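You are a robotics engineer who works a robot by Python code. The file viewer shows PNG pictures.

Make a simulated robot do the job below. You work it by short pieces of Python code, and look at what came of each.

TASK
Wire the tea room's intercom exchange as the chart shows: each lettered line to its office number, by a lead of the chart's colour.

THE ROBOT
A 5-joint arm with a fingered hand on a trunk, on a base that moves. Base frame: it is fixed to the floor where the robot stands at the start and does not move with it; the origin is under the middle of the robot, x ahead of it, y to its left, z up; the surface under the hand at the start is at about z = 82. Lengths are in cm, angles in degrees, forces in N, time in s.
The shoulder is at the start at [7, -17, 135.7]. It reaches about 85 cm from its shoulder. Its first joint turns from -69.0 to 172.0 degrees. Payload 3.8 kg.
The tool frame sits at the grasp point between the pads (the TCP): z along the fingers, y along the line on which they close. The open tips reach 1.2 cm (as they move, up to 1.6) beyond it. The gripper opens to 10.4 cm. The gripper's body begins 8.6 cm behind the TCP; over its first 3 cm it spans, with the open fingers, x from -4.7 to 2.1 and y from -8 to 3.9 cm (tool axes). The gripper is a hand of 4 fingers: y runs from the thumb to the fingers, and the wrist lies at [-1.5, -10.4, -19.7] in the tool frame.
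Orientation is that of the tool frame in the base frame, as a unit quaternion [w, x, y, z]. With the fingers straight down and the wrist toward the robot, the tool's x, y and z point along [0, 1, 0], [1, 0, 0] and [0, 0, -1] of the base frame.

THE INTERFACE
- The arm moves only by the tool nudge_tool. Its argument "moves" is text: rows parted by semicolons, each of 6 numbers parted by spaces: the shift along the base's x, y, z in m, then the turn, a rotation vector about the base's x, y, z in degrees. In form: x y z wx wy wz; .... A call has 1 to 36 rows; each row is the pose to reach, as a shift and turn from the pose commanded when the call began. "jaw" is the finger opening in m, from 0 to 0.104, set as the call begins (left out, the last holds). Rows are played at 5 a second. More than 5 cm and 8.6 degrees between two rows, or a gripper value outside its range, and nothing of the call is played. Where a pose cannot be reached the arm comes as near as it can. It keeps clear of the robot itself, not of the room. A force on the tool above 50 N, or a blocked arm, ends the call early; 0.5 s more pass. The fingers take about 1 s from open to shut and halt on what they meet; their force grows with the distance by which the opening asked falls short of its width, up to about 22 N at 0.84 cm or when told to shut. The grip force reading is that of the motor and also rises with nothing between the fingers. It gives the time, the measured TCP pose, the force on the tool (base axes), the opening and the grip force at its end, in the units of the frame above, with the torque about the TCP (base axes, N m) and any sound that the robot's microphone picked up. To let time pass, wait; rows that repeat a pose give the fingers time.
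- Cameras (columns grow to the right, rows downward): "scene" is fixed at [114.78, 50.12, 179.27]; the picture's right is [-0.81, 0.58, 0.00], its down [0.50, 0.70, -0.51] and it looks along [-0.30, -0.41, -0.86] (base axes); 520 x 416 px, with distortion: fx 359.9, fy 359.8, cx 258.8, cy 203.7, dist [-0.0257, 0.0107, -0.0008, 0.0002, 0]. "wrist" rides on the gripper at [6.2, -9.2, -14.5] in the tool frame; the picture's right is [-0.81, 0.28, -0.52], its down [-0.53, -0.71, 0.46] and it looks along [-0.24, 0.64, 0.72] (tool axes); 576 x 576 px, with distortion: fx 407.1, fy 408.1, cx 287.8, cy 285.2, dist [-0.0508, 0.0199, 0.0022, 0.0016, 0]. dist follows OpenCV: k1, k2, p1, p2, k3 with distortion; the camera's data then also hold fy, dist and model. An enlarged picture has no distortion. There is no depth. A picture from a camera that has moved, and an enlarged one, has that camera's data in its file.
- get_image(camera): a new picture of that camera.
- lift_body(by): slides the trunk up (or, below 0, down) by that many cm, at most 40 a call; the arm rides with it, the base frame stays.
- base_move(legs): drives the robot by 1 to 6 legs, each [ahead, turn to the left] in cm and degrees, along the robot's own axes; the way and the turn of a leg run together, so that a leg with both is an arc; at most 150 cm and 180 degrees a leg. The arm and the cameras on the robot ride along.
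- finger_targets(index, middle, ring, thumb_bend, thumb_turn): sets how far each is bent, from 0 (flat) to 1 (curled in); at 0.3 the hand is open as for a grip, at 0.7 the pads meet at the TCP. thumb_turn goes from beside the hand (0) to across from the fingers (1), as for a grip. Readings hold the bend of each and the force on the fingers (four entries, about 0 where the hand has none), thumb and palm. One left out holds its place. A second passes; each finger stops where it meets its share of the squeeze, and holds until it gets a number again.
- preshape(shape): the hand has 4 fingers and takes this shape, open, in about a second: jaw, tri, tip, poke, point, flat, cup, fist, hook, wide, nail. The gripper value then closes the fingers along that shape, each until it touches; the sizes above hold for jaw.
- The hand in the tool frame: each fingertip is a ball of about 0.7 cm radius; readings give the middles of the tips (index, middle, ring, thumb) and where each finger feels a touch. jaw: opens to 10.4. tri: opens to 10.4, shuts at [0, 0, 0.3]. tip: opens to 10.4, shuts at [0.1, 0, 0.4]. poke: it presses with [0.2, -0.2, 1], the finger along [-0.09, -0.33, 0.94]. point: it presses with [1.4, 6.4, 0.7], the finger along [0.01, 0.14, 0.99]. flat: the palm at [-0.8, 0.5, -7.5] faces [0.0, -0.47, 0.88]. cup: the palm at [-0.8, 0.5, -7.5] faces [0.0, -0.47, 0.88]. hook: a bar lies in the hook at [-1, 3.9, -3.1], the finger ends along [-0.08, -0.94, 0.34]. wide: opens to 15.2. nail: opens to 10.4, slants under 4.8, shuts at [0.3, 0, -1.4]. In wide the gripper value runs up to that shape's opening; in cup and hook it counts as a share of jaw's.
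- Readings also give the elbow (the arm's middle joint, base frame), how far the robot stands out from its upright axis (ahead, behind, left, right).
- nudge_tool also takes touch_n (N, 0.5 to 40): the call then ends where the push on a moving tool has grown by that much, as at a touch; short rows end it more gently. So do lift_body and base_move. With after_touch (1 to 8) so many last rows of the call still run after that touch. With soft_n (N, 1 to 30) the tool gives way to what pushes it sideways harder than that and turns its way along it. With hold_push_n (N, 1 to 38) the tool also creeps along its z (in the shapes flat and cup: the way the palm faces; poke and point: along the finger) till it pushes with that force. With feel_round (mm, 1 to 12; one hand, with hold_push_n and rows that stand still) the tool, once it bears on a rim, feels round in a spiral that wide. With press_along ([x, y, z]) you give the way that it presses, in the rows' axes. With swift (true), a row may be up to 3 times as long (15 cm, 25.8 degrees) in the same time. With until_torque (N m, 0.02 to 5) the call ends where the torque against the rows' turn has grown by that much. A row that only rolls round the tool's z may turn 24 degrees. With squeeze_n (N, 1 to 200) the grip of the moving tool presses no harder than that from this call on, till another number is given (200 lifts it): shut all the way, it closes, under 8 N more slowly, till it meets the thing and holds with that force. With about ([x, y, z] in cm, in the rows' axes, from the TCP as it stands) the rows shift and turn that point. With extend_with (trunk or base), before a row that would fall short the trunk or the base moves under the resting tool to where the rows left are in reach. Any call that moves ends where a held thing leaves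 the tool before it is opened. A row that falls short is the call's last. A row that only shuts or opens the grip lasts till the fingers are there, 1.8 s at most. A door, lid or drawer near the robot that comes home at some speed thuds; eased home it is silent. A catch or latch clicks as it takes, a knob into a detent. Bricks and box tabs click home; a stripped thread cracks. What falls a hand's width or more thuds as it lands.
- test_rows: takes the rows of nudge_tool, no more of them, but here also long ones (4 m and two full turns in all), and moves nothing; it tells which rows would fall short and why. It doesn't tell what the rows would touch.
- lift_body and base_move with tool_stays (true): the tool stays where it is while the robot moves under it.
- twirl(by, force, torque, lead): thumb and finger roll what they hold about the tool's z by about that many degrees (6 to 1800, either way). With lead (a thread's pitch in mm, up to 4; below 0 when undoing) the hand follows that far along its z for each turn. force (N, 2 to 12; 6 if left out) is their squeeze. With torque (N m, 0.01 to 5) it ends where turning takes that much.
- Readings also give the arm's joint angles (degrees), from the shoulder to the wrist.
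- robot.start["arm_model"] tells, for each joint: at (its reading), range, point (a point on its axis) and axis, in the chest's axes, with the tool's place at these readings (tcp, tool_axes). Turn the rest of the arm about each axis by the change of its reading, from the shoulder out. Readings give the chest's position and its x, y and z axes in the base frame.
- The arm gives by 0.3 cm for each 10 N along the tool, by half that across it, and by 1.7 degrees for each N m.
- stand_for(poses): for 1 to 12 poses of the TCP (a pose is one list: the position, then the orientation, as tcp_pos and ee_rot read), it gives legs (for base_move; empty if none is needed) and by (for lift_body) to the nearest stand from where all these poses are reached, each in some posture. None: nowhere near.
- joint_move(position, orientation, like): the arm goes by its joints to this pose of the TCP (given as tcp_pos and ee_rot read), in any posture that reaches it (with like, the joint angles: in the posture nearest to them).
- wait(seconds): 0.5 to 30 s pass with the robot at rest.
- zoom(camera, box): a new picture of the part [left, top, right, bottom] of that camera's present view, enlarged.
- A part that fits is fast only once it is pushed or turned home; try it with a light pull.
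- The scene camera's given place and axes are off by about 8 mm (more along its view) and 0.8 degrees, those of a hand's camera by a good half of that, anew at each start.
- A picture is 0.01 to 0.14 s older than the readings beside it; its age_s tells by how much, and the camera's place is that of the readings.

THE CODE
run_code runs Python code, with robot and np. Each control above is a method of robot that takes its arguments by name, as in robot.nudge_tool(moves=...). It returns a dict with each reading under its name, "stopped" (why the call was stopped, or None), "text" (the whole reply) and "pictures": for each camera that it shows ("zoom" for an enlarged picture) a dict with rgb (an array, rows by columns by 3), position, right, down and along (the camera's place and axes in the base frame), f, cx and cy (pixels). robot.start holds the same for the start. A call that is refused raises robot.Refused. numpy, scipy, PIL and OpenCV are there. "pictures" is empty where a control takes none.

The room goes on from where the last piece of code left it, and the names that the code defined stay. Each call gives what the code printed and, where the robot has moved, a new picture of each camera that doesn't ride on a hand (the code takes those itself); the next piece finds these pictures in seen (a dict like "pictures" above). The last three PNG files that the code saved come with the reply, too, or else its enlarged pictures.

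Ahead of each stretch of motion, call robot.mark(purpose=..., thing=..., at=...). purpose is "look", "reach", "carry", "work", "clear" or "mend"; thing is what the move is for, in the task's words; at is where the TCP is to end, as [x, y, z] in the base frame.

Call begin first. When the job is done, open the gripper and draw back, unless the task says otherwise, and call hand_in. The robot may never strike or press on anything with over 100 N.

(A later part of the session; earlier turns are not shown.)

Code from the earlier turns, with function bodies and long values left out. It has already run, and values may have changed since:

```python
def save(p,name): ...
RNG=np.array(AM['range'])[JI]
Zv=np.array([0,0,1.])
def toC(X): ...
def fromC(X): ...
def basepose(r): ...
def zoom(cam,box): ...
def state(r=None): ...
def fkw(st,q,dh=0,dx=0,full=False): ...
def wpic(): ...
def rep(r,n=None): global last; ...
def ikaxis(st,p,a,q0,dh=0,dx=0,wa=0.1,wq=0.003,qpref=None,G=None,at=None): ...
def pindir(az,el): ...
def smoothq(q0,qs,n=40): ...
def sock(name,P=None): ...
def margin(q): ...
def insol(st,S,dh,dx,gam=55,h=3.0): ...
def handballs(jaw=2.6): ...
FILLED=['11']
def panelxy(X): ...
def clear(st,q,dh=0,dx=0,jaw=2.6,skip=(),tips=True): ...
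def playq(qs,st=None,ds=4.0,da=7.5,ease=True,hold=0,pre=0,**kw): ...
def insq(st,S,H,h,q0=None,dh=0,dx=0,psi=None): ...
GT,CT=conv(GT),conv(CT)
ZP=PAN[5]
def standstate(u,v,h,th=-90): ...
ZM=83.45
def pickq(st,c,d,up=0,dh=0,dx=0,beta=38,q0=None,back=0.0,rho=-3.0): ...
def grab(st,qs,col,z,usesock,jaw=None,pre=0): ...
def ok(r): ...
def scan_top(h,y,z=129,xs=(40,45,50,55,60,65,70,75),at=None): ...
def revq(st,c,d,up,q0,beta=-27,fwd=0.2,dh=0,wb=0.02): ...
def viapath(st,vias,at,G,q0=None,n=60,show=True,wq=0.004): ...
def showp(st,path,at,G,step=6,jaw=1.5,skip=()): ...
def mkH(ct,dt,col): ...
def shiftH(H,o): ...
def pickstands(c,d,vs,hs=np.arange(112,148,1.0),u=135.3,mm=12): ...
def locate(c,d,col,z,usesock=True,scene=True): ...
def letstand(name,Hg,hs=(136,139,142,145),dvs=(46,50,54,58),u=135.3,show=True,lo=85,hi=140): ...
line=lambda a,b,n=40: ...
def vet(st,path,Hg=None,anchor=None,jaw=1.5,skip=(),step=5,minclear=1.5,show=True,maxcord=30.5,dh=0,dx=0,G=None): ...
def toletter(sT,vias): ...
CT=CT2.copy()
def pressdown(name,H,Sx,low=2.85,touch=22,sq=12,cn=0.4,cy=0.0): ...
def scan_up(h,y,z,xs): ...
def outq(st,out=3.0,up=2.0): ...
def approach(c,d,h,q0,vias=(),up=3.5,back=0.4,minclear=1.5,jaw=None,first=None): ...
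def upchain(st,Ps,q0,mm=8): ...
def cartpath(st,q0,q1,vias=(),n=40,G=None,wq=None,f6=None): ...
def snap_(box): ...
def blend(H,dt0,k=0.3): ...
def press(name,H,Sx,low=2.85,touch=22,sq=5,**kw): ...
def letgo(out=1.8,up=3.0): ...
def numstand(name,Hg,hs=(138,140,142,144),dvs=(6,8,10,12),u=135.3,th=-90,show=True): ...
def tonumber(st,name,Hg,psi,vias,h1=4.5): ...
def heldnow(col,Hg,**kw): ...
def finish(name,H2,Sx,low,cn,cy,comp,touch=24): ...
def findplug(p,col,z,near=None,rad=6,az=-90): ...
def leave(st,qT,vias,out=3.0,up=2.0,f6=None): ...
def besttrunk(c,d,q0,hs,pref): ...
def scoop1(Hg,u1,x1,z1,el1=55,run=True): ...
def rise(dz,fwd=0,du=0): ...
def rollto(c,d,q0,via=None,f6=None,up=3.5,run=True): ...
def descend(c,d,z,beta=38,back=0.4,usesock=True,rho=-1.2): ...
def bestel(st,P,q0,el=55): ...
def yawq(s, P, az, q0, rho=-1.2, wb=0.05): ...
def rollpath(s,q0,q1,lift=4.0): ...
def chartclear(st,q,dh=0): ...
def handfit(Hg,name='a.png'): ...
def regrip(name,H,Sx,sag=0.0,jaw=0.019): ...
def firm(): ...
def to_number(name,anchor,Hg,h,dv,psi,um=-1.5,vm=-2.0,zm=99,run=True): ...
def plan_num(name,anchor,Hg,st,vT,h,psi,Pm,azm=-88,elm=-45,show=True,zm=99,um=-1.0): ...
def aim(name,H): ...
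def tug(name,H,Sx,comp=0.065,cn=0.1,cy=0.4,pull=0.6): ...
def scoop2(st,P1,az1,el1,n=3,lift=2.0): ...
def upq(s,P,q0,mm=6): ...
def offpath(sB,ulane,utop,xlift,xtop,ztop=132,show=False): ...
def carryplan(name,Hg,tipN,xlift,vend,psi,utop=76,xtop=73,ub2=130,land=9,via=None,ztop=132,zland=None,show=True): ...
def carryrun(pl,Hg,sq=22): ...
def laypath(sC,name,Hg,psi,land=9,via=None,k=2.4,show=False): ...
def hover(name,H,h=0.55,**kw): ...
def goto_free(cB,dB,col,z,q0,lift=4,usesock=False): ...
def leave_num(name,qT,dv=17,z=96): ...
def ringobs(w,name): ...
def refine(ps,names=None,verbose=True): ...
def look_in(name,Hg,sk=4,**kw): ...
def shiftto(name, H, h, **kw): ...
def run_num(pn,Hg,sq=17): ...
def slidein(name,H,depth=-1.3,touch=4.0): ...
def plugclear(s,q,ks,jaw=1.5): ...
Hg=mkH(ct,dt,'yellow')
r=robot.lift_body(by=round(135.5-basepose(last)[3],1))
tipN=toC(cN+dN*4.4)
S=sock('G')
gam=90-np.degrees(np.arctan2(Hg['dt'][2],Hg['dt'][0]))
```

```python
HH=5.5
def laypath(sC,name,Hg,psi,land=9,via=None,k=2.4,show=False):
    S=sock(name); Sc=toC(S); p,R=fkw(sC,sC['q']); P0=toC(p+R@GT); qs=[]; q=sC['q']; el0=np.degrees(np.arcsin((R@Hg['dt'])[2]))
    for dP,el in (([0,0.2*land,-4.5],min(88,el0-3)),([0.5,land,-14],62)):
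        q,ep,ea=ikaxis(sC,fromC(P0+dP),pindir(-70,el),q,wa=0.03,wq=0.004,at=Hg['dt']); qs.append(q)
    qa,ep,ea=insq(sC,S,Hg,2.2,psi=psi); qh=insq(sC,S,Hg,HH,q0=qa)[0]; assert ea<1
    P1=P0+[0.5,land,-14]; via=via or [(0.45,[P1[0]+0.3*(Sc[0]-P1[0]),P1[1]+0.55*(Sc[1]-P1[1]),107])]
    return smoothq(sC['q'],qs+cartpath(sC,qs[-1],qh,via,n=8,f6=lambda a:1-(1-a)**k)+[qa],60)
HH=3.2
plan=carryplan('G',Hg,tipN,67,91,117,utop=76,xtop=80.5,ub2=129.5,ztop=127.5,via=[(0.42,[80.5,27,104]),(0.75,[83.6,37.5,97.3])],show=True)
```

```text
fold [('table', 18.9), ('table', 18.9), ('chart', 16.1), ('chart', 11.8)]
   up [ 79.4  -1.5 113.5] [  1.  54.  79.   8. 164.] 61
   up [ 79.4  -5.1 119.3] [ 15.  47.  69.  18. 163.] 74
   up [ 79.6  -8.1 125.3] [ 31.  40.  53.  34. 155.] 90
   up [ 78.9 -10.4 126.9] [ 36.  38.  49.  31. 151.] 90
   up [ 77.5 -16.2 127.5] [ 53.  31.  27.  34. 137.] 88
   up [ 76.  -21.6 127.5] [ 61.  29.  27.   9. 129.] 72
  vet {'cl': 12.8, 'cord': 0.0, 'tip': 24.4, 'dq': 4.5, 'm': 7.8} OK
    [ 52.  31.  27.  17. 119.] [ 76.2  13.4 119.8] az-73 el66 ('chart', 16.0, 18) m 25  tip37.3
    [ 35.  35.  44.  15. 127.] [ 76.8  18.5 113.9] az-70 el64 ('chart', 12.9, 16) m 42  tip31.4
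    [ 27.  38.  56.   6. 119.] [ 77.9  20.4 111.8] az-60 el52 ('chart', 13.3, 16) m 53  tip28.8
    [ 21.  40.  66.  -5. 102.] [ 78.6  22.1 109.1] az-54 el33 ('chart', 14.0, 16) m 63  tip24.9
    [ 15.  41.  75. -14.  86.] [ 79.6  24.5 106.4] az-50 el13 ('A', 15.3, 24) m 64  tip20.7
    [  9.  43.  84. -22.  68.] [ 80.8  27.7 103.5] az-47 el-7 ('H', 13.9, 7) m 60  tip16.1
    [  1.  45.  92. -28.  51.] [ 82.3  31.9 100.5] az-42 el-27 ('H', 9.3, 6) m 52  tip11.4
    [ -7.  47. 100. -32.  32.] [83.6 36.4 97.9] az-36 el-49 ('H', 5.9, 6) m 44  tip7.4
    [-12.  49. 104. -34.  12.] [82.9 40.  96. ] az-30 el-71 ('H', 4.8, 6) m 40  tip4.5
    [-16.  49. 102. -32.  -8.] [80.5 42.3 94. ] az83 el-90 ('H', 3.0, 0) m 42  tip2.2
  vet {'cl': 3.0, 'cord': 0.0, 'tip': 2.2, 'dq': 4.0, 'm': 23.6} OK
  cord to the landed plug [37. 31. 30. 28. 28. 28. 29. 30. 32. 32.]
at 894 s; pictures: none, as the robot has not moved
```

```python
carryrun(plan,Hg,sq=20)
print(basepose(last))
H,H2=look_in('G',Hg)
```

```text
[None] t=896.4 stop=None tcpC=[ 75.69   4.8  106.13] F=[-0.2, -0.7, 0.2] M=[0.01, -0.02, -0.02] w=0.66 g=8.9 q=[-11.2  61.1  77.8   6.5 164.2] base=[129.3  59.  -90.3 135.3]
   ['finger forces: [8.5, 0.1, 0.1, 0.0, 8.3, 0.0]', 'touch: [[-0.02, 0.74, 0.46], -, -, [0.05, -0.68, 0.44]]']
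[18] t=901.3 stop=None tcpC=[ 75.8  -20.85 127.17] F=[0.3, -0.1, -0.5] M=[0.0, 0.01, -0.01] w=0.78 g=9.4 q=[ 59.1  29.8  29.9   6.8 129.3] base=[129.3  58.7 -90.3 135.4]
   ['finger forces: [8.3, 0.0, 0.1, 0.1, 8.1, 0.1]', 'touch: [[0.01, 0.75, 0.47], -, -, [-0.02, -0.7, 0.42]]']
[None] t=904.0 stop=None tcpC=[ 75.78  11.44 127.37] F=[-0.3, 0.0, 0.1] M=[0.03, 0.01, 0.0] w=0.78 g=9.3 q=[ 59.   29.8  30.1   6.6 129.3] base=[129.3  90.6 -90.4 135.3]
   ['finger forces: [8.4, 0.0, 0.0, 0.0, 8.1, 0.1]', 'touch: [[0.01, 0.72, 0.5], -, -, [-0.03, -0.72, 0.37]]']
  vet {'cl': 3.0, 'cord': 0.0, 'tip': 2.2, 'dq': 4.0, 'm': 26.0} OK
[28] t=910.3 stop=None tcpC=[81.48 42.5  94.1 ] F=[0.7, -0.3, -0.6] M=[0.02, -0.02, -0.01] w=0.87 g=8.8 q=[-15.2  48.  101.8 -32.1  -9.5] base=[129.4  90.6 -90.4 135.2]
   ['finger forces: [8.6, 0.1, 0.0, 0.0, 8.7, 0.0]', 'touch: [[-0.01, 0.66, 0.49], -, -, [0.06, -0.73, 0.39]]']
[[0.05, 1.08, 0.44], [-0.81, -0.34, -5.89], [-2.51, -0.48, -6.6], [0.07, -1.26, 0.22]]
(np.float64(129.43923115835963), np.float64(90.57798870107871), np.float64(-90.42050741879075), np.float64(135.24))
  sockets ['32', '42', 'K'] rings ['G', 'J'] noise [ 0.06  0.22 -0.04 -0.07  0.12 -0.  ] max res 0.026
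  scores [88, 88, 88, 88, 88, 88, 41, 38, 31, 16]
  fit: edges [array([28, 16, 15,  5])] cost 1.9 dims 
  in hand [ 0.19 -0.14  0.86] [0.82 0.   0.58] angle 35.4
  tip - socket [0.55 0.01 1.99] [ 0.04 -0.01 -1.  ]
    -0.35 83 35 [ 0.51 -0.08  1.95] [ 0.06 -0.01 -1.  ] [ 0.15 -0.1   0.98]
    0 81 35 [ 0.51 -0.09  1.95] [ 0.05 -0.01 -1.  ] [ 0.15 -0.1   0.98]
    0.35 81 36 [ 0.51 -0.08  1.95] [ 0.06 -0.01 -1.  ] [ 0.15 -0.1   0.99]
  tip - socket [ 0.51 -0.08  1.95] [ 0.06 -0.01 -1.  ] [ 0.15 -0.1   0.99] [0.82 0.01 0.57]
at 910 s; pictures: scene, a.png, b.png, c.png
```

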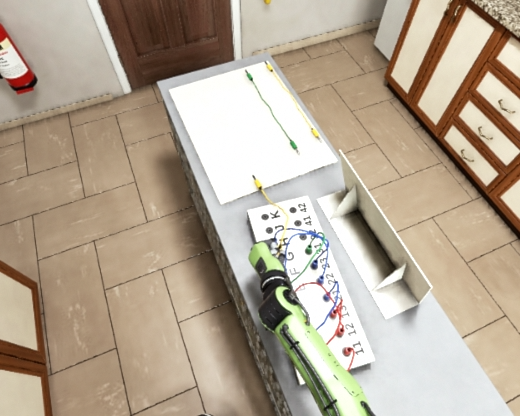

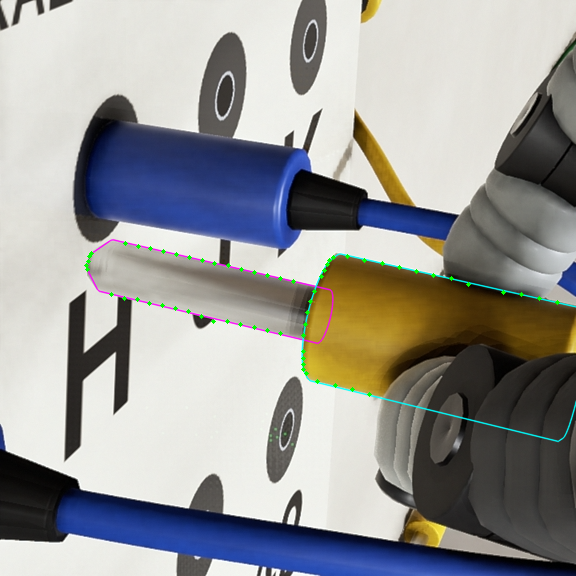

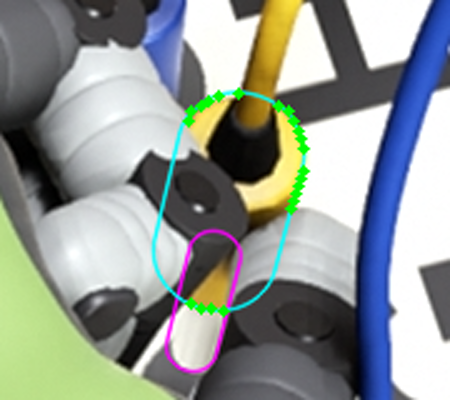

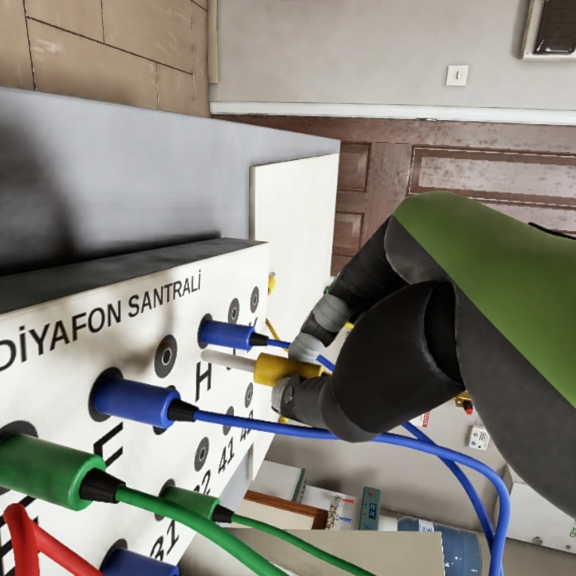

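```python
robot.mark(purpose='work',thing='yellow plug into line G',at=[round(float(x),1) for x in sock('G')+Zv*3])
H,H2=hover('G',H2,h=0.5); aim('G',H2)
```

```text
path [-16.  48. 100. -28. -14.] [-15.  47.  99. -27. -15.] err 0.0 margin 44
[3] t=911.8 stop=None tcpC=[80.92 42.87 92.74] F=[0.4, -0.7, 0.5] M=[0.03, 0.01, 0.0] w=0.87 g=9.4 q=[-15.6  46.9  98.5 -26.8 -15.1] base=[129.4  90.6 -90.4 135.2]
   ['finger forces: [8.6, 0.0, 0.0, 0.1, 8.8, 0.0]', 'touch: [[0.01, 0.66, 0.45], -, -, [0.01, -0.6, 0.37]]']
   miss [-0.42  0.03  0.19] [ 0.22 -0.09  0.01]
  sockets ['32', 'K'] rings ['G', 'J', '41'] noise [ 0.06  0.16 -0.02 -0.08  0.06 -0.03] max res 0.039
  scores [85, 85, 78, 78, 40, 40, 36, 32, 31, 29]
  fit: edges [array([28, 14, 15,  5])] cost 2.2 dims 
  in hand [ 0.2  -0.16  0.81] [ 0.81 -0.    0.59] angle 36.3
  tip - socket [-0.15  0.17  0.69] [-0.02 -0.01 -1.  ]
    -0.35 79 36 [-0.18  0.08  0.65] [-0.01 -0.   -1.  ] [ 0.15 -0.13  0.94]
    0 76 41 [-0.2   0.05  0.64] [-0.01 -0.01 -1.  ] [ 0.15 -0.12  0.96]
    0.35 76 43 [-0.2   0.04  0.63] [-0.01 -0.01 -1.  ] [ 0.15 -0.12  0.97]
  tip - socket [-0.2   0.04  0.63] [-0.01 -0.01 -1.  ] [ 0.15 -0.12  0.97] [0.81 0.01 0.58]
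at 912 s; pictures: scene, a.png, b.png, c.png
```

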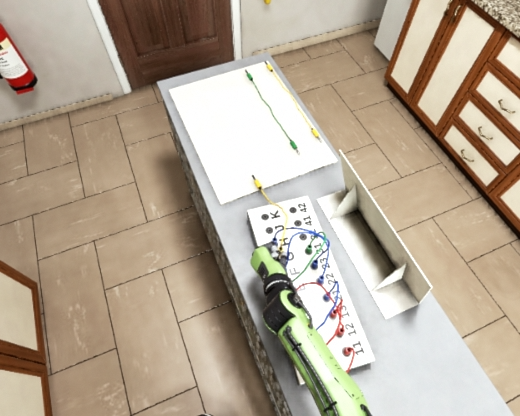

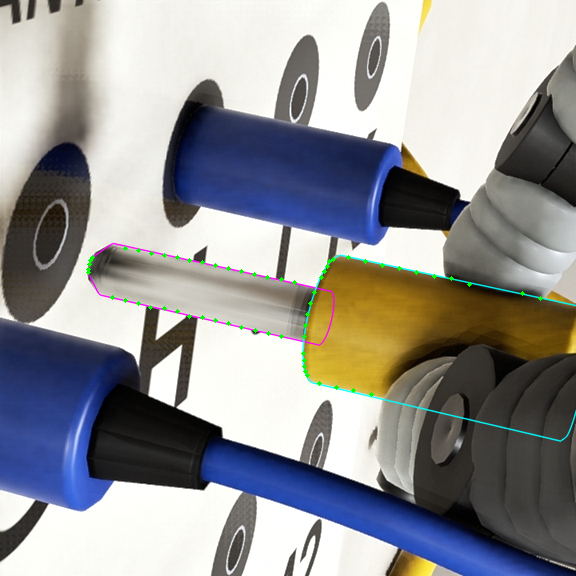

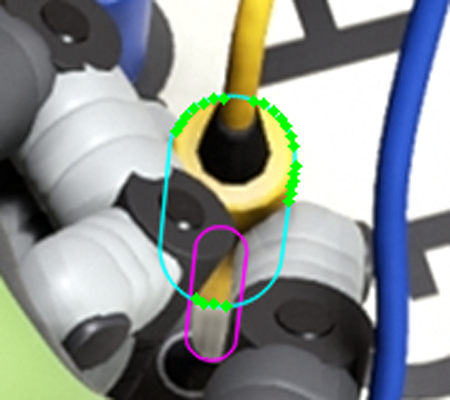

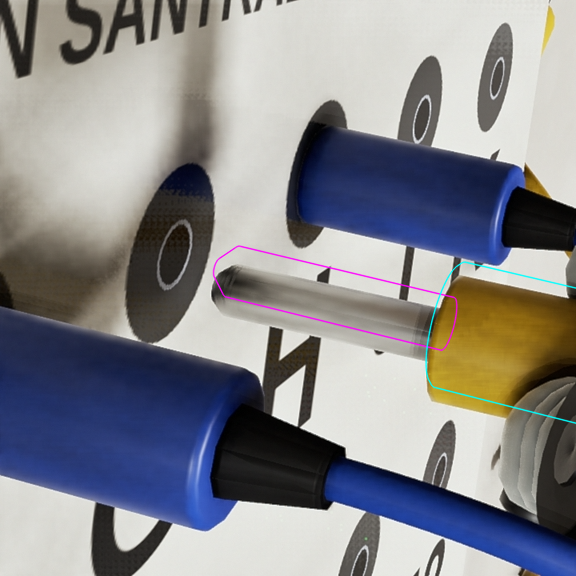

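```python
Sx=slidein('G',H2)
```

```text
path [-15.  46.  99. -29. -15.] [-14.  43.  95. -26. -18.] err 0.0 margin 45
[9] t=914.1 stop=None tcpC=[81.23 42.57 90.98] F=[1.6, -0.5, 3.3] M=[-0.02, 0.01, -0.01] w=0.86 g=16.0 q=[-14.2  43.7  95.7 -25.6 -17.4] base=[129.6  90.6 -90.4 135.4]
   ['finger forces: [10.2, 0.1, 0.1, 0.0, 10.2, 0.0]', 'touch: [[-0.05, 0.68, 0.5], -, -, [-0.07, -0.75, 0.45]]']
[[0.05, 1.08, 0.44], [-0.81, -0.34, -5.89], [-2.51, -0.48, -6.6], [0.03, -1.28, 0.29]]
  sockets ['32', 'K'] rings ['J'] noise [ 0.1   0.21 -0.04 -0.09  0.   -0.03] max res 0.032
  gap 1.9 pinch - socket [0.6  0.15 3.68]
at 914 s; pictures: scene, a.png
```

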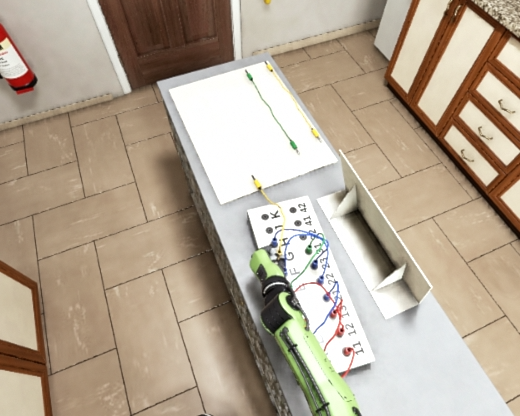

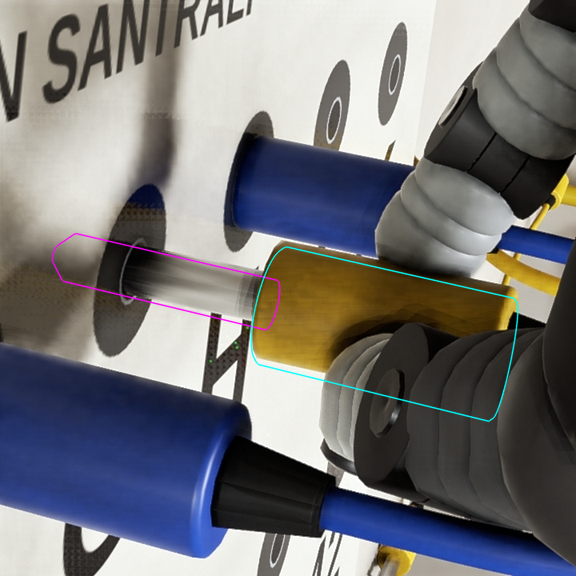

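```python
Sx=finish('G',H2,Sx,2.35,0.1,0.4,0.05)
```

```text
path [-14.  45.  97. -28. -15.] [-15.  47.  99. -29. -14.] err 0.0 margin 45
[5] t=916.0 stop=None tcpC=[80.59 42.51 92.75] F=[-0.2, -1.2, 0.9] M=[-0.06, 0.02, -0.05] w=2.08 g=0.1 q=[-14.4  46.5  98.5 -29.3 -14.1] base=[129.4  90.6 -90.4 135.3]
   ['finger forces: [0.0, 0.0, 0.0, 0.1, 0.0, 0.0]']
   miss [-0.27 -0.16 -0.26] [ 0.09 -0.05 -0.03]
  sockets ['32', '42', 'K'] rings ['J'] noise [ 0.02  0.19  0.04 -0.09  0.05  0.01] max res 0.039
  gap 1.9 pinch - socket [-0.01 -0.02  5.58]
  path [-14.  47.  99. -29. -14.] [-14.  47.  99. -29. -14.] err 0.0 margin 45
[6] t=918.2 stop=None tcpC=[80.66 42.65 92.99] F=[-0.4, 0.0, 1.0] M=[-0.04, 0.02, 0.01] w=0.0 g=4.5 q=[-14.6  46.7  98.7 -29.4 -13.9] base=[129.4  90.7 -90.4 135.3]
   ['mean force: [-0.17, -0.41, 1.09]', 'finger forces: [4.8, 0.0, 0.1, 0.0, 4.5, 0.1]', 'touch: [[0.35, 0.42, 0.28], -, -, [0.22, -0.3, 0.2]]']
   miss [-0.16 -0.03  0.14] [ 0.08 -0.01  0.04]
[[0.17, 0.9, 0.38], [-0.97, -0.4, -5.46], [-2.48, -0.57, -6.35], [-0.05, -0.71, 0.26]]
[14] t=921.3 stop=None tcpC=[80.65 42.59 90.55] F=[-3.9, -3.4, 16.3] M=[-0.13, -0.02, -0.02] w=0.0 g=5.1 q=[-13.8  43.6  93.5 -23.2 -17.9] base=[129.7  90.8 -90.4 135.4]
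   ['finger forces: [15.7, 0.0, 0.1, 0.0, 5.4, 0.1]', 'touch: [[0.31, 0.78, 0.48], -, -, [-0.11, -0.01, 0.08]]', 'heard: snap']
   miss [-0.05 -0.49  0.98] [-0.49  0.59  0.01]
[[0.11, 0.84, 0.5], [-0.86, -0.33, -5.78], [-2.45, -0.54, -6.38], [-0.32, -0.61, 0.35]]
  sockets [] rings ['J', '32', '41'] noise [ 0.06  0.23 -0.12  0.   -0.03 -0.03] max res 0.008
  gap -0.22 pinch - socket [0.04 0.1  3.32]
  force back,y -4.7 2.1 offset back,y 0.08 -0.06
at 921 s; pictures: scene, a.png
```

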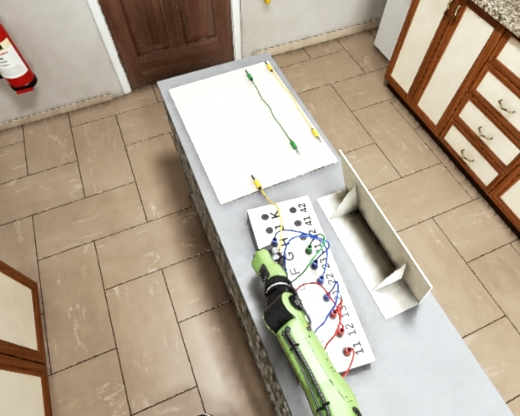

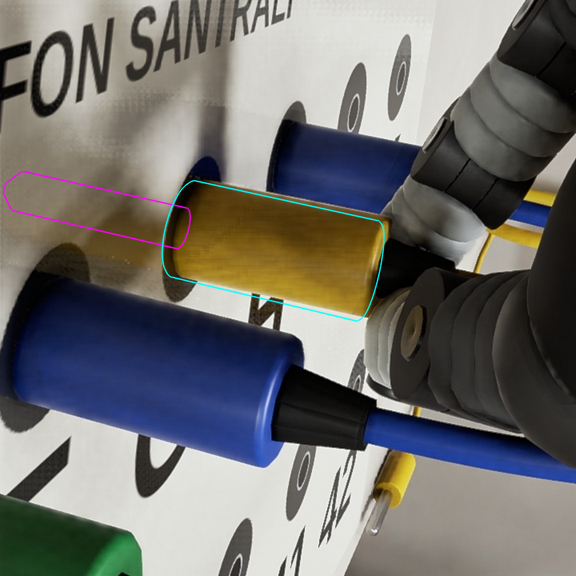

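```python
Sx=tug('G',H2,Sx,comp=0.055)
```

```text
[6] t=922.8 stop=None tcpC=[80.45 42.64 91.11] F=[-2.7, -1.0, -0.8] M=[0.03, -0.01, 0.01] w=0.0 g=5.3 q=[-13.8  44.4  95.8 -27.2 -16.3] base=[129.3  90.5 -90.4 135.4]
   ['mean force: [-2.85, -1.6, -0.3]', 'finger forces: [3.0, 0.1, 0.0, 0.1, 3.3, 0.0]', 'touch: [[0.34, 0.52, 0.2], -, -, [0.31, 0.02, 0.13]]']
   miss [-0.44  0.35 -1.43] [ 0.82 -0.57 -0.64]
  sockets ['32', 'K'] rings ['J'] noise [ 0.08  0.2  -0.02 -0.07  0.02 -0.02] max res 0.04
  gap 0.02 pinch - socket [-0.17  0.04  3.95]
at 923 s; pictures: scene, b.png
```

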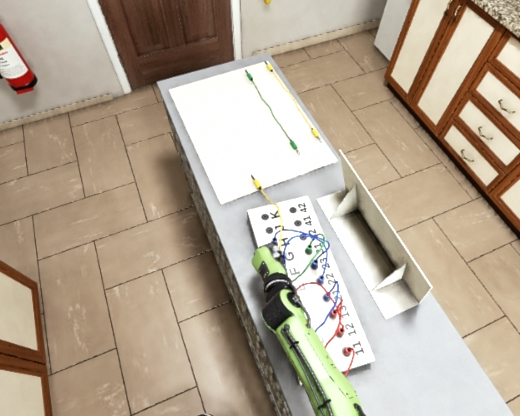

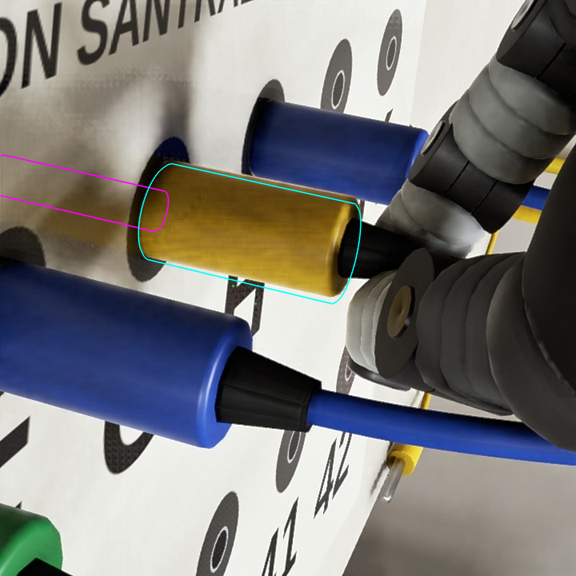

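```python
FILLED.append('G')
zs=zoom('scene',[225,160,305,224]); save(zs,'a.png')
cB,dB,E=findplug(zs,'yellow',ZM,near=fromC([75,16,ZM]),rad=5,az=-90)
pickstands(cB,dB,[46,50,54,58,62],u=129.4)
```

```text
found [75.8  15.72 83.45] az -84.1 [88, 87, 41, 36, 30]
   v58 h130 (128-132) m38 q[-24.  55.  95. -45. 134.]
   v62 h133 (131-135) m53 q[-11.  45.  84. -42. 119.]
at 923 s; pictures: a.png
```

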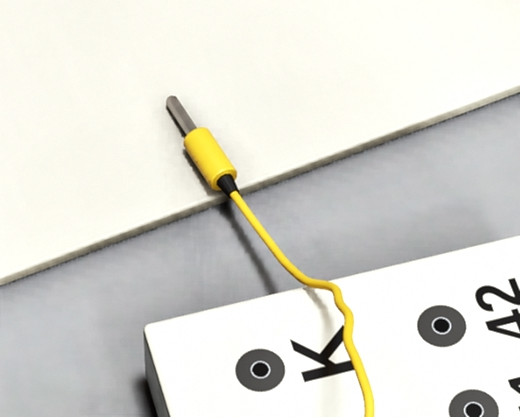

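```python
pickstands(cB,dB,[62,64,66,68,70],u=129.4)
for v,h in ((62,133),(64,135),(66,135.3),(68,136)):
    s=standstate(129.4,v,h,-90.4); q,ep,er=pickq(s,cB,dB,-0.2,q0=np.array([-8,42,80,-40,115.]),back=0.4,rho=-1.0)
    print(v,h,q.round(),er.round(1),clear(s,q,tips=False),margin(q))
    p,R=fkw(s,q); X=p+handballs(2.6)[:,:3]@R.T; a,b_=panelxy(X); 
    d=np.linalg.norm(np.maximum(np.stack([np.abs(a-20.1)-24,np.abs(b_-3.0)-9.6,X[:,2]-ZP],1),0),axis=1)-handballs(2.6)[:,3]; print('   panel',d.round(1))
```

```text
v62 h133 (131-135) m53 q[-11.  45.  84. -42. 119.]
   v64 h134 (132-136) m58 q[ -6.  41.  79. -41. 114.]
   v66 h134 (132-136) m61 q[ -1.  40.  75. -40. 111.]
   v68 h134 (132-136) m61 q[  3.  38.  71. -40. 108.]
   v70 h134 (132-135) m59 q[  8.  36.  67. -39. 104.]
62 133 [-12.  45.  84. -41. 118.] [ 0.7  0.8 -0.2] ('table', 0.9, 13) 53.59516901463532
   panel [ 9.5  8.5  8.   7.4  6.6  6.   8.5  7.   5.7  4.   2.8  6.7  6.   4.8  4.2  3.2  1.3  4.8  1.8  3.6  7.5 12. ]
64 135 [ -5.  40.  76. -37. 112.] [ 1.1  1.4 -0.2] ('table', 0.9, 13) 59.71636647777777
   panel [ 9.5  8.5  8.1  7.5  6.7  6.   8.5  7.   5.6  4.   2.8  6.7  6.   4.9  4.3  3.3  1.3  4.9  1.8  3.6  7.5 12. ]
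66 135.3 [ -1.  38.  72. -37. 109.] [ 1.   1.5 -0.1] ('table', 0.9, 13) 61.249987332948436
   panel [ 9.5  8.5  8.1  7.5  6.7  6.   8.5  7.   5.6  4.   2.8  6.7  6.   4.9  4.3  3.3  1.3  4.9  1.8  3.6  7.5 12. ]
68 136 [  4.  36.  66. -34. 105.] [ 1.1  1.8 -0.1] ('table', 0.8, 13) 58.978164496635316
   panel [ 9.5  8.5  8.1  7.5  6.7  6.1  8.5  7.   5.6  4.   2.8  6.7  6.1  4.9  4.3  3.3  1.3  4.9  1.8  3.6  7.5 12. ]
at 923 s; pictures: none, as the robot has not moved
```

```python
st=state(); q1=outq(st,2.4,3.0); s1=dict(st); s1['q']=q1
p,R=fkw(st,q1); P=toC(p+R@GT); q2=ikaxis(st,fromC(P+[3.5,0,5]),-Zv,q1,wa=0,wq=np.array([.01,.03,.01,.01,.1]))[0]
path=smoothq(st['q'],[q1,q2],16); print(vet(st,path,jaw=2.6,skip=('G',),step=2,minclear=0.3))
print([plugclear(st,q,['F','H','G'],2.6) for q in [st['q']]+list(path[:6:2])])
```

```text
[-16.  47.  98. -27. -15.] [80.2 42.7 91.7] az-174 el-88 ('F', 1.0, 7) m 46 
    [-18.  49. 101. -28. -14.] [80.8 43.3 92.5] az177 el-87 ('F', 1.4, 6) m 43 
    [-19.  50. 104. -29. -13.] [81.6 43.4 93.5] az179 el-87 ('F', 1.9, 6) m 40 
    [-20.  51. 106. -31. -13.] [82.5 43.  94.8] az-169 el-86 ('F', 3.3, 6) m 38 
    [-20.  52. 109. -33. -13.] [83.4 42.7 96.1] az-165 el-86 ('F', 4.6, 6) m 35 
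    [-20.  52. 112. -35. -13.] [84.1 42.7 97.3] az-168 el-85 ('F', 5.8, 6) m 32 
    [-20.  53. 114. -39. -13.] [84.8 42.9 98.2] az-174 el-85 ('F', 6.8, 6) m 30 
    [-20.  53. 117. -42. -13.] [85.4 43.2 99. ] az179 el-84 ('F', 7.7, 6) m 27 
  vet {'cl': 0.9, 'cord': 0.0, 'tip': 99.0, 'dq': 1.9, 'm': 27.0} OK
True
[{'F': (1.0, 8), 'H': (1.1, 0), 'G': (0.8, 0)}, {'F': (1.0, 7), 'H': (1.6, 0), 'G': (0.7, 0)}, {'F': (1.1, 7), 'H': (2.6, 0), 'G': (0.5, 0)}, {'F': (1.6, 6), 'H': (3.4, 0), 'G': (1.2, 0)}]
at 923 s; pictures: none, as the robot has not moved
```

```python
robot.mark(purpose='clear',thing='plug in line G',at=[round(float(x),1) for x in fkw(st,path[-1])[0]])
r=playq(path,st,ds=2.2,ease=False,pre=2,jaw=0.026,squeeze_n=8); ok(r)
save(wpic(),'a.png'); save(zoom('scene',[230,190,360,294]),'b.png')
```

```text
[7] t=925.3 stop=None tcpC=[86.31 43.78 99.5 ] F=[1.2, 0.0, 0.1] M=[0.01, -0.01, 0.0] w=2.45 g=0.1 q=[-19.7  53.1 117.2 -41.8 -12.8] base=[129.6  90.7 -90.4 135.5]
   ['finger forces: [0.1, 0.0, 0.0, 0.0, 0.0, 0.1]']
   miss [0.28 0.02 0.26] [-0.14  0.1   0.39]
Traceback (most recent call last):
  File "code359", line 2, in <module>
    r=playq(path,st,ds=2.2,ease=False,pre=2,jaw=0.026,squeeze_n=8); ok(r)
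                                                                    ~~^^^
  File "code118", line 2, in ok
    assert holding(r), 'grip lost or stopped'
           ~~~~~~~^^^
AssertionError: grip lost or stopped
at 925 s; pictures: scene
```

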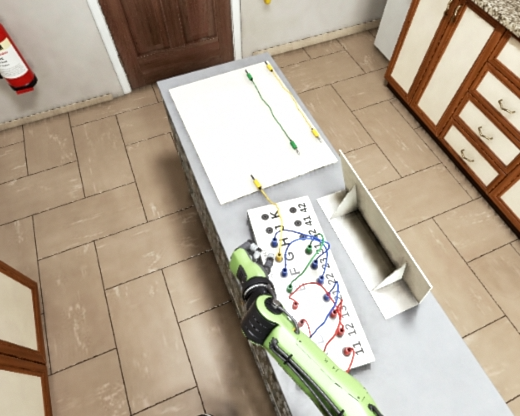

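```python
save(wpic(),'a.png'); save(zoom('scene',[230,190,360,294]),'b.png')
zs=zoom('scene',[225,160,305,224]); cB,dB,E=findplug(zs,'yellow',ZM,near=fromC([75,16,ZM]),rad=5,az=-90)
st=state()
for v in (85,78,72,65): print(v,clear(standstate(129.5,v,135.4,-90.4),st['q']))
s=standstate(129.5,65,135.4,-90.4); s['q']=st['q']; qP,ep,er=pickq(s,cB,dB,3.5,q0=np.array([-3,40,75,-38,111.]),back=0.4,rho=-1.0)
vet(s,rollpath(s,s['q'],qP,lift=3),jaw=2.6,step=4)
```

```text
found [75.77 15.67 83.45] az -83.4 [89, 88, 49, 49, 34]
85 ('H', 8.3, 6)
78 ('H', 9.7, 6)
72 ('panel', 11.6, 6)
65 ('panel', 12.8, 6)
    [-19.  53. 115. -42.   1.] [85.  17.9 98. ] az-26 el-85 ('panel', 11.2, 6) m 29 
    [-18.  53. 113. -42.  14.] [84.1 17.9 96.9] az-24 el-74 ('panel', 9.9, 6) m 31 
    [-17.  53. 110. -43.  27.] [83.1 17.8 96. ] az-28 el-64 ('panel', 9.0, 6) m 34 
    [-16.  53. 107. -43.  40.] [81.9 17.6 95.2] az-34 el-54 ('panel', 8.4, 6) m 37 
    [-15.  53. 104. -43.  52.] [80.5 17.2 94.6] az-40 el-44 ('panel', 8.3, 6) m 40 
    [-14.  52. 100. -43.  65.] [79.1 16.9 93.8] az-47 el-35 ('panel', 8.2, 6) m 44 
    [-12.  51.  96. -43.  77.] [78.  16.6 92.6] az-55 el-25 ('panel', 8.1, 6) m 48 
    [-10.  48.  91. -43.  90.] [77.  16.3 91. ] az-63 el-15 ('table', 7.2, 6) m 53 
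    [ -8.  46.  87. -44. 102.] [76.3 16.2 89.1] az-73 el-7 ('table', 5.6, 6) m 57 
    [ -5.  43.  82. -44. 114.] [75.7 16.1 86.9] az-84 el0 ('table', 3.7, 0) m 58 
  vet {'cl': 3.7, 'cord': 0.0, 'tip': 99.0, 'dq': 3.3, 'm': 27.3} OK
at 925 s; pictures: a.png, b.png
```

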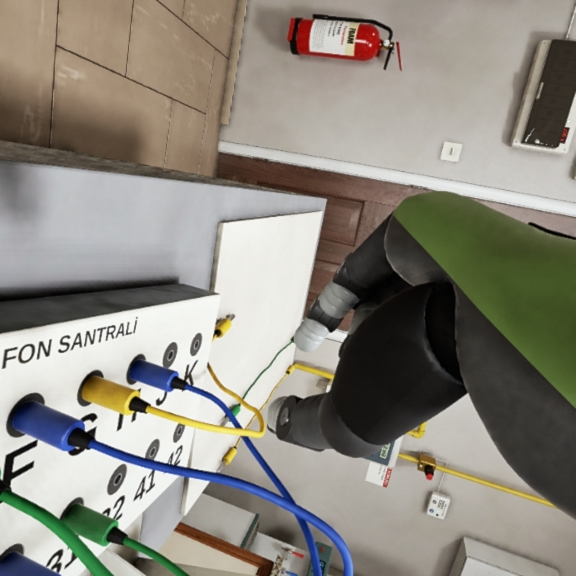

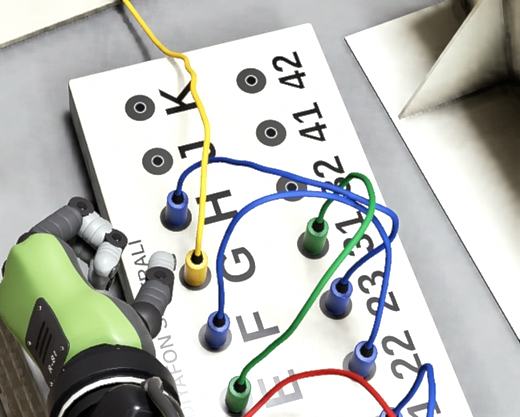

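```python
robot.mark(purpose='reach',thing='free plug of the yellow lead from line G',at=[round(float(x),1) for x in cB])
r=robot.base_move(legs=[[round(basepose(last)[1]-65,1),0]]); rep(r); assert not r['stopped']
c3,d3=goto_free(cB,dB,'yellow',ZM,[-3,40,75,-38,111.],lift=3)
```

```text
[None] t=927.5 stop=None tcpC=[86.1  18.14 99.37] F=[-0.3, -0.2, 0.1] M=[0.02, 0.02, -0.05] w=2.45 g=0.0 q=[-19.7  53.2 117.1 -41.6 -12.7] base=[129.3  65.  -90.4 135.3]
   ['finger forces: [0.0, 0.1, 0.0, 0.0, 0.0, 0.0]']
[ -6.  43.  82. -44. 114.] [-0.3 -0.3  0. ]
    [-18.  53. 113. -42.  14.] [83.9 17.9 96.8] az-23 el-74 ('panel', 9.8, 6) m 31 
    [-16.  53. 107. -43.  40.] [81.7 17.6 95.2] az-34 el-54 ('panel', 8.3, 6) m 37 
    [-14.  53. 100. -43.  65.] [79.1 16.9 93.8] az-47 el-35 ('panel', 8.2, 6) m 44 
    [-10.  49.  92. -44.  90.] [77.  16.4 91. ] az-63 el-15 ('table', 7.2, 6) m 52 
    [ -6.  43.  82. -44. 114.] [75.7 16.1 86.9] az-84 el0 ('table', 3.7, 0) m 58 
  vet {'cl': 3.7, 'cord': 0.0, 'tip': 99.0, 'dq': 3.3, 'm': 27.4} OK
[21] t=932.1 stop=None tcpC=[75.88 16.45 87.61] F=[0.5, 0.3, -0.4] M=[0.02, 0.0, -0.01] w=2.45 g=0.1 q=[ -5.5  42.5  82.1 -44.1 114. ] base=[129.3  65.1 -90.4 135.3]
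   ['finger forces: [0.0, 0.1, 0.0, 0.0, 0.1, 0.1]']
   miss [ 0.1   0.05 -0.1 ] [-0.2  -0.21 -0.01]
  scores [81, 81, 81, 81, 80, 80, 80, 34, 30]
  fit: edges [array([28, 15, 15,  5])] cost 3.1 dims 
  moved by [ 0.01 -0.16 -0.  ] 1.8 now [75.79 15.52 83.45] -81.6
at 932 s; pictures: scene, a.png, b.png
```

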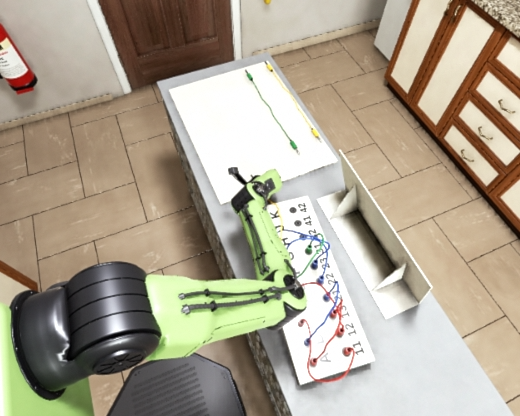

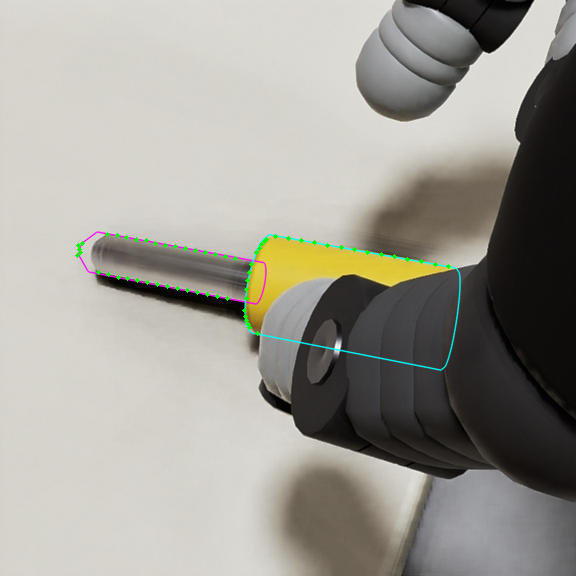

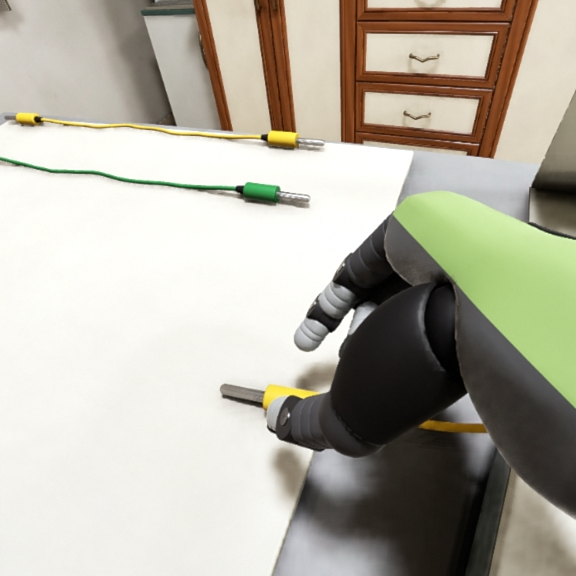

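```python
st,qs,e_=descend(c3,d3,ZM,usesock=False,rho=-0.8)
assert abs(e_[1])<5 and abs(e_[2])<4
ct,dt=grab(st,qs,'yellow',ZM,False); Hg=mkH(ct,dt,'yellow')
```

```text
from 3.47 side 0.2 [ -3.  39.  72. -35. 108.] roll -1.0 yaw 1.2 pitch -0.1 ('table', 0.9, 13) margin 62
[17] t=935.6 stop=stopped in row 15: the force on the tool changed by as much as was asked; the commanded pose now lies on the row's line, as far along as the tool got tcpC=[75.37 16.29 84.07] F=[0.7, -0.7, 1.4] M=[0.03, 0.02, 0.0] w=2.6 g=0.1 q=[ -3.   39.4  72.7 -34.4 108. ] base=[129.3  65.1 -90.4 135.3]
   ['finger forces: [1.4, 0.0, 0.0, 0.0, 0.1, 0.0]', 'touch: [[-0.65, 2.07, 1.13], -, -, -]', "stopped in row 15: the force on the tool changed by as much as was asked; the commanded pose now lies on the row's line, as far along as the tool got"]
[[-0.05, 1.89, 0.35], [-0.79, -0.42, -4.76], [-2.49, -0.7, -5.53], [-0.07, -2.12, 0.23]]
  grip point over the axis -0.15 rho -0.7
[5] t=937.1 stop=None tcpC=[75.64 16.24 83.95] F=[-0.5, -0.2, 3.3] M=[-0.03, 0.0, 0.01] w=1.08 g=8.1 q=[ -2.8  39.2  72.4 -34.1 107.8] base=[129.3  65.1 -90.4 135.3]
   ['mean force: [-0.04, 0.21, 3.85]', 'finger forces: [9.8, 0.0, 0.0, 0.0, 9.4, 0.1]', 'touch: [[-0.04, 0.78, 0.52], -, -, [0.01, -0.95, 0.37]]']
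   miss [ 0.06 -0.07 -0.06] [-0.25  0.03  0.07]
[[0.12, 1.16, 0.45], [-0.78, -0.42, -5.17], [-2.49, -0.68, -5.99], [-0.01, -1.48, 0.32]] contacts outward [0.15 0.03]
  scores [89, 89, 89, 62, 38, 26, 19, 18, 15, 13]
  fit: edges [array([28, 19, 15,  5])] cost 5.5 dims 
  in hand [0.34 0.1  1.07] [0.7  0.03 0.72] angle 45.9 height 0.01 -0.139
  depth -0.21
at 937 s; pictures: scene, b.png
```

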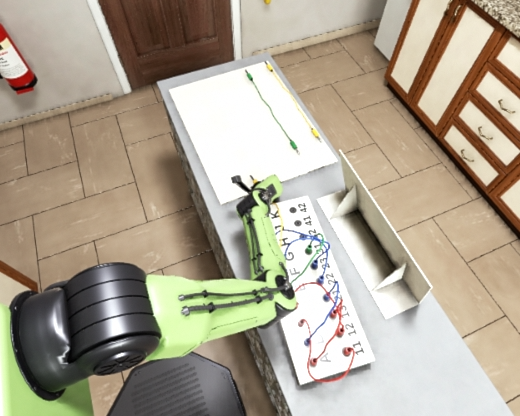

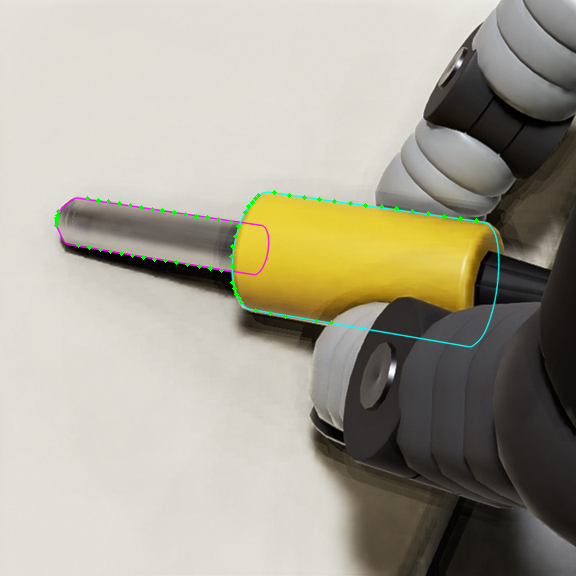

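```python
Hg0=dict(Hg); Hg=mkH(np.array([0.28,0.05,0.98]),np.array([0.76,0.02,0.65]),'yellow')
numstand('41',Hg,hs=(136,139,141.5,144),dvs=(6,8,10),u=129.3)
st=state(); pn=plan_num('41','G',Hg,st,41.2,141.5,15,[74,19,96],zm=97.5)
```

```text
(136, 44.7, 40.0, 2, 5.0, ('panel', 3.3, 1), array([-57.,  66., 112., -88.,  80.]))
   (139, 40.7, 30.0, 2, 2.3, ('panel', 3.3, 1), array([-52.,  58., 105., -89.,  79.]))
   (139, 42.7, 30.0, 2, 0.9, ('panel', 3.3, 1), array([-48.,  57., 104., -90.,  75.]))
   (139, 44.7, 28.0, 4, 0.0, ('panel', 3.3, 1), array([-43.,  55., 102., -92.,  71.]))
   (141.5, 40.7, 22.0, 8, 0.0, ('panel', 3.3, 1), array([-43.,  52.,  97., -90.,  74.]))
   (141.5, 42.7, 20.0, 13, 0.0, ('panel', 3.3, 1), array([-38.,  50.,  95., -92.,  71.]))
   (141.5, 44.7, 18.0, 18, 0.0, ('panel', 3.3, 1), array([-33.,  49.,  93., -95.,  68.]))
   (144, 40.7, 14.0, 18, 0.0, ('panel', 3.3, 1), array([-35.,  47.,  88., -91.,  72.]))
   (144, 42.7, 12.0, 22, 0.0, ('panel', 3.3, 1), array([-30.,  46.,  85., -93.,  69.]))
   (144, 44.7, 10.0, 20, 0.0, ('panel', 3.3, 1), array([-24.,  45.,  82., -95.,  67.]))
    [ -1.  40.  75. -42. 102.] [75.  16.  90.5] az-81 el-9 ('panel', 7.2, 14) m 63  tip2.9 cord28
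    [  0.  40.  77. -50.  96.] [74.5 16.4 91.6] az-81 el-16 ('table', 8.2, 6) m 63  tip3.5 cord27
    [  2.  41.  80. -59.  90.] [74.2 17.  92.9] az-82 el-22 ('table', 9.5, 6) m 56  tip4.3 cord27
    [  4.  41.  82. -67.  84.] [74.  17.9 94.4] az-82 el-29 ('panel', 9.8, 6) m 48  tip5.2 cord27
    [  5.  42.  85. -75.  78.] [74. 19. 96.] az-82 el-36 ('panel', 10.2, 6) m 40  tip6.3 cord26
  vet {'cl': 6.2, 'cord': 27.6, 'tip': 2.5, 'dq': 1.0, 'm': 40.2} OK
  vet {'cl': 12.4, 'cord': 49.2, 'tip': 6.3, 'dq': 0.0, 'm': 40.2} BAD
    [ -3.  46.  91. -76.  78.] [73.  -1.  96.5] az-82 el-40 ('table', 12.8, 6) m 39  tip6.5 cord46
    [-10.  50.  96. -78.  79.] [72.1  3.1 96.8] az-82 el-46 ('table', 13.1, 6) m 37  tip6.4 cord42
    [-19.  55. 101. -80.  79.] [71.3  7.5 97.1] az-82 el-53 ('table', 13.4, 6) m 35  tip6.3 cord39
    [-27.  60. 105. -82.  79.] [70.6 12.  97.4] az-83 el-61 ('table', 13.6, 6) m 33  tip6.2 cord36
    [-36.  64. 108. -84.  79.] [70.2 16.7 97.5] az-85 el-70 ('panel', 12.5, 6) m 30  tip6.0 cord32
    [-46.  68. 111. -87.  79.] [70.1 22.1 97.5] az-91 el-79 ('panel', 9.9, 6) m 20  tip5.8 cord28
    [-55.  67. 112. -92.  79.] [70.6 30.9 96.9] az-180 el-88 ('panel', 9.0, 6) m 11  tip5.0 cord21
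    [-55.  61. 108. -88.  80.] [71.  34.9 93.9] az155 el-90 ('panel', 5.9, 0) m 11  tip2.0 cord17
  vet {'cl': 5.9, 'cord': 48.5, 'tip': 2.0, 'dq': 2.5, 'm': 9.6} BAD
at 937 s; pictures: none, as the robot has not moved
```

```python
S=sock('41'); gam=90-np.degrees(np.arctan2(Hg['dt'][2],Hg['dt'][0])); print(gam, RNG)
for h in (135.3,138,141,144,147):
    for dv in (10,14,18,22,26,30.4):
        s=standstate(129.3,toC(S)[1]+dv,h,-90.4)
        for x in insol(s,S,0,0,gam,4.4):
            qq=[insq(s,S,Hg,hh,psi=x[0]) for hh in (2.2,-1.6)]
            p,R=fkw(s,qq[1][0]); q2=ikaxis(s,S+Zv*2.7,-Zv,qq[1][0],wa=0.1,wq=0.0005,G=CT,at=R.T@(-Zv))[0]
            print(h,dv,x[0],round(min(margin(y[0]) for y in qq)),round(max(y[2] for y in qq),1),clear(s,qq[1][0],jaw=1.5,tips=False),qq[1][0].round(),clear(s,q2,jaw=1.5,tips=False))
```

```text
49.460848258516556 [[ -66.  170.]
 [ -23.  147.]
 [   2.  144.]
 [-115.  115.]
 [-172.  172.]]
135.3 10 42.0 2 6.0 ('panel', 3.3, 1) [-60.  69. 113. -88.  83.] ('panel', 2.6, 1)
135.3 14 42.0 2 3.6 ('panel', 3.3, 1) [-47.  63. 111. -91.  70.] ('panel', 2.6, 1)
135.3 18 32.0 3 1.5 ('panel', 3.3, 1) [ -28.   54.  102. -100.   58.] ('panel', 2.6, 1)
138 10 32.0 2 1.0 ('panel', 3.3, 1) [-46.  58. 105. -92.  72.] ('panel', 2.6, 1)
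138 14 26.0 11 0.0 ('panel', 3.3, 1) [-32.  53. 100. -97.  64.] ('panel', 2.6, 1)
138 18 6.0 7 0.0 ('panel', 3.3, 1) [ -11.   46.   83. -108.   59.] ('panel', 2.6, 1)
141 10 20.0 17 0.0 ('panel', 3.3, 1) [-34.  50.  94. -95.  68.] ('panel', 2.6, 1)
141 14 10.0 14 0.0 ('panel', 3.3, 1) [ -19.   46.   84. -101.   63.] ('panel', 2.6, 1)
141 18 -38.0 7 0.0 ('panel', 3.3, 1) [  24.   42.   24. -103.   70.] ('panel', 2.6, 1)
141 18 -14.0 7 0.0 ('panel', 3.3, 1) [   3.   42.   59. -108.   64.] ('panel', 2.6, 1)
144 10 8.0 19 0.0 ('panel', 3.3, 1) [-23.  44.  81. -96.  67.] ('panel', 2.6, 1)
144 14 -4.0 14 0.0 ('panel', 3.3, 1) [  -8.   42.   66. -101.   65.] ('panel', 2.6, 1)
147 10 -4.0 19 0.0 ('panel', 3.3, 1) [-13.  40.  64. -95.  68.] ('panel', 2.6, 1)
147 30.4 134.0 30 0.0 ('H', 2.7, 5) [-30.  48.  62.  25. -14.] ('H', 2.3, 5)
at 937 s; pictures: none, as the robot has not moved
```

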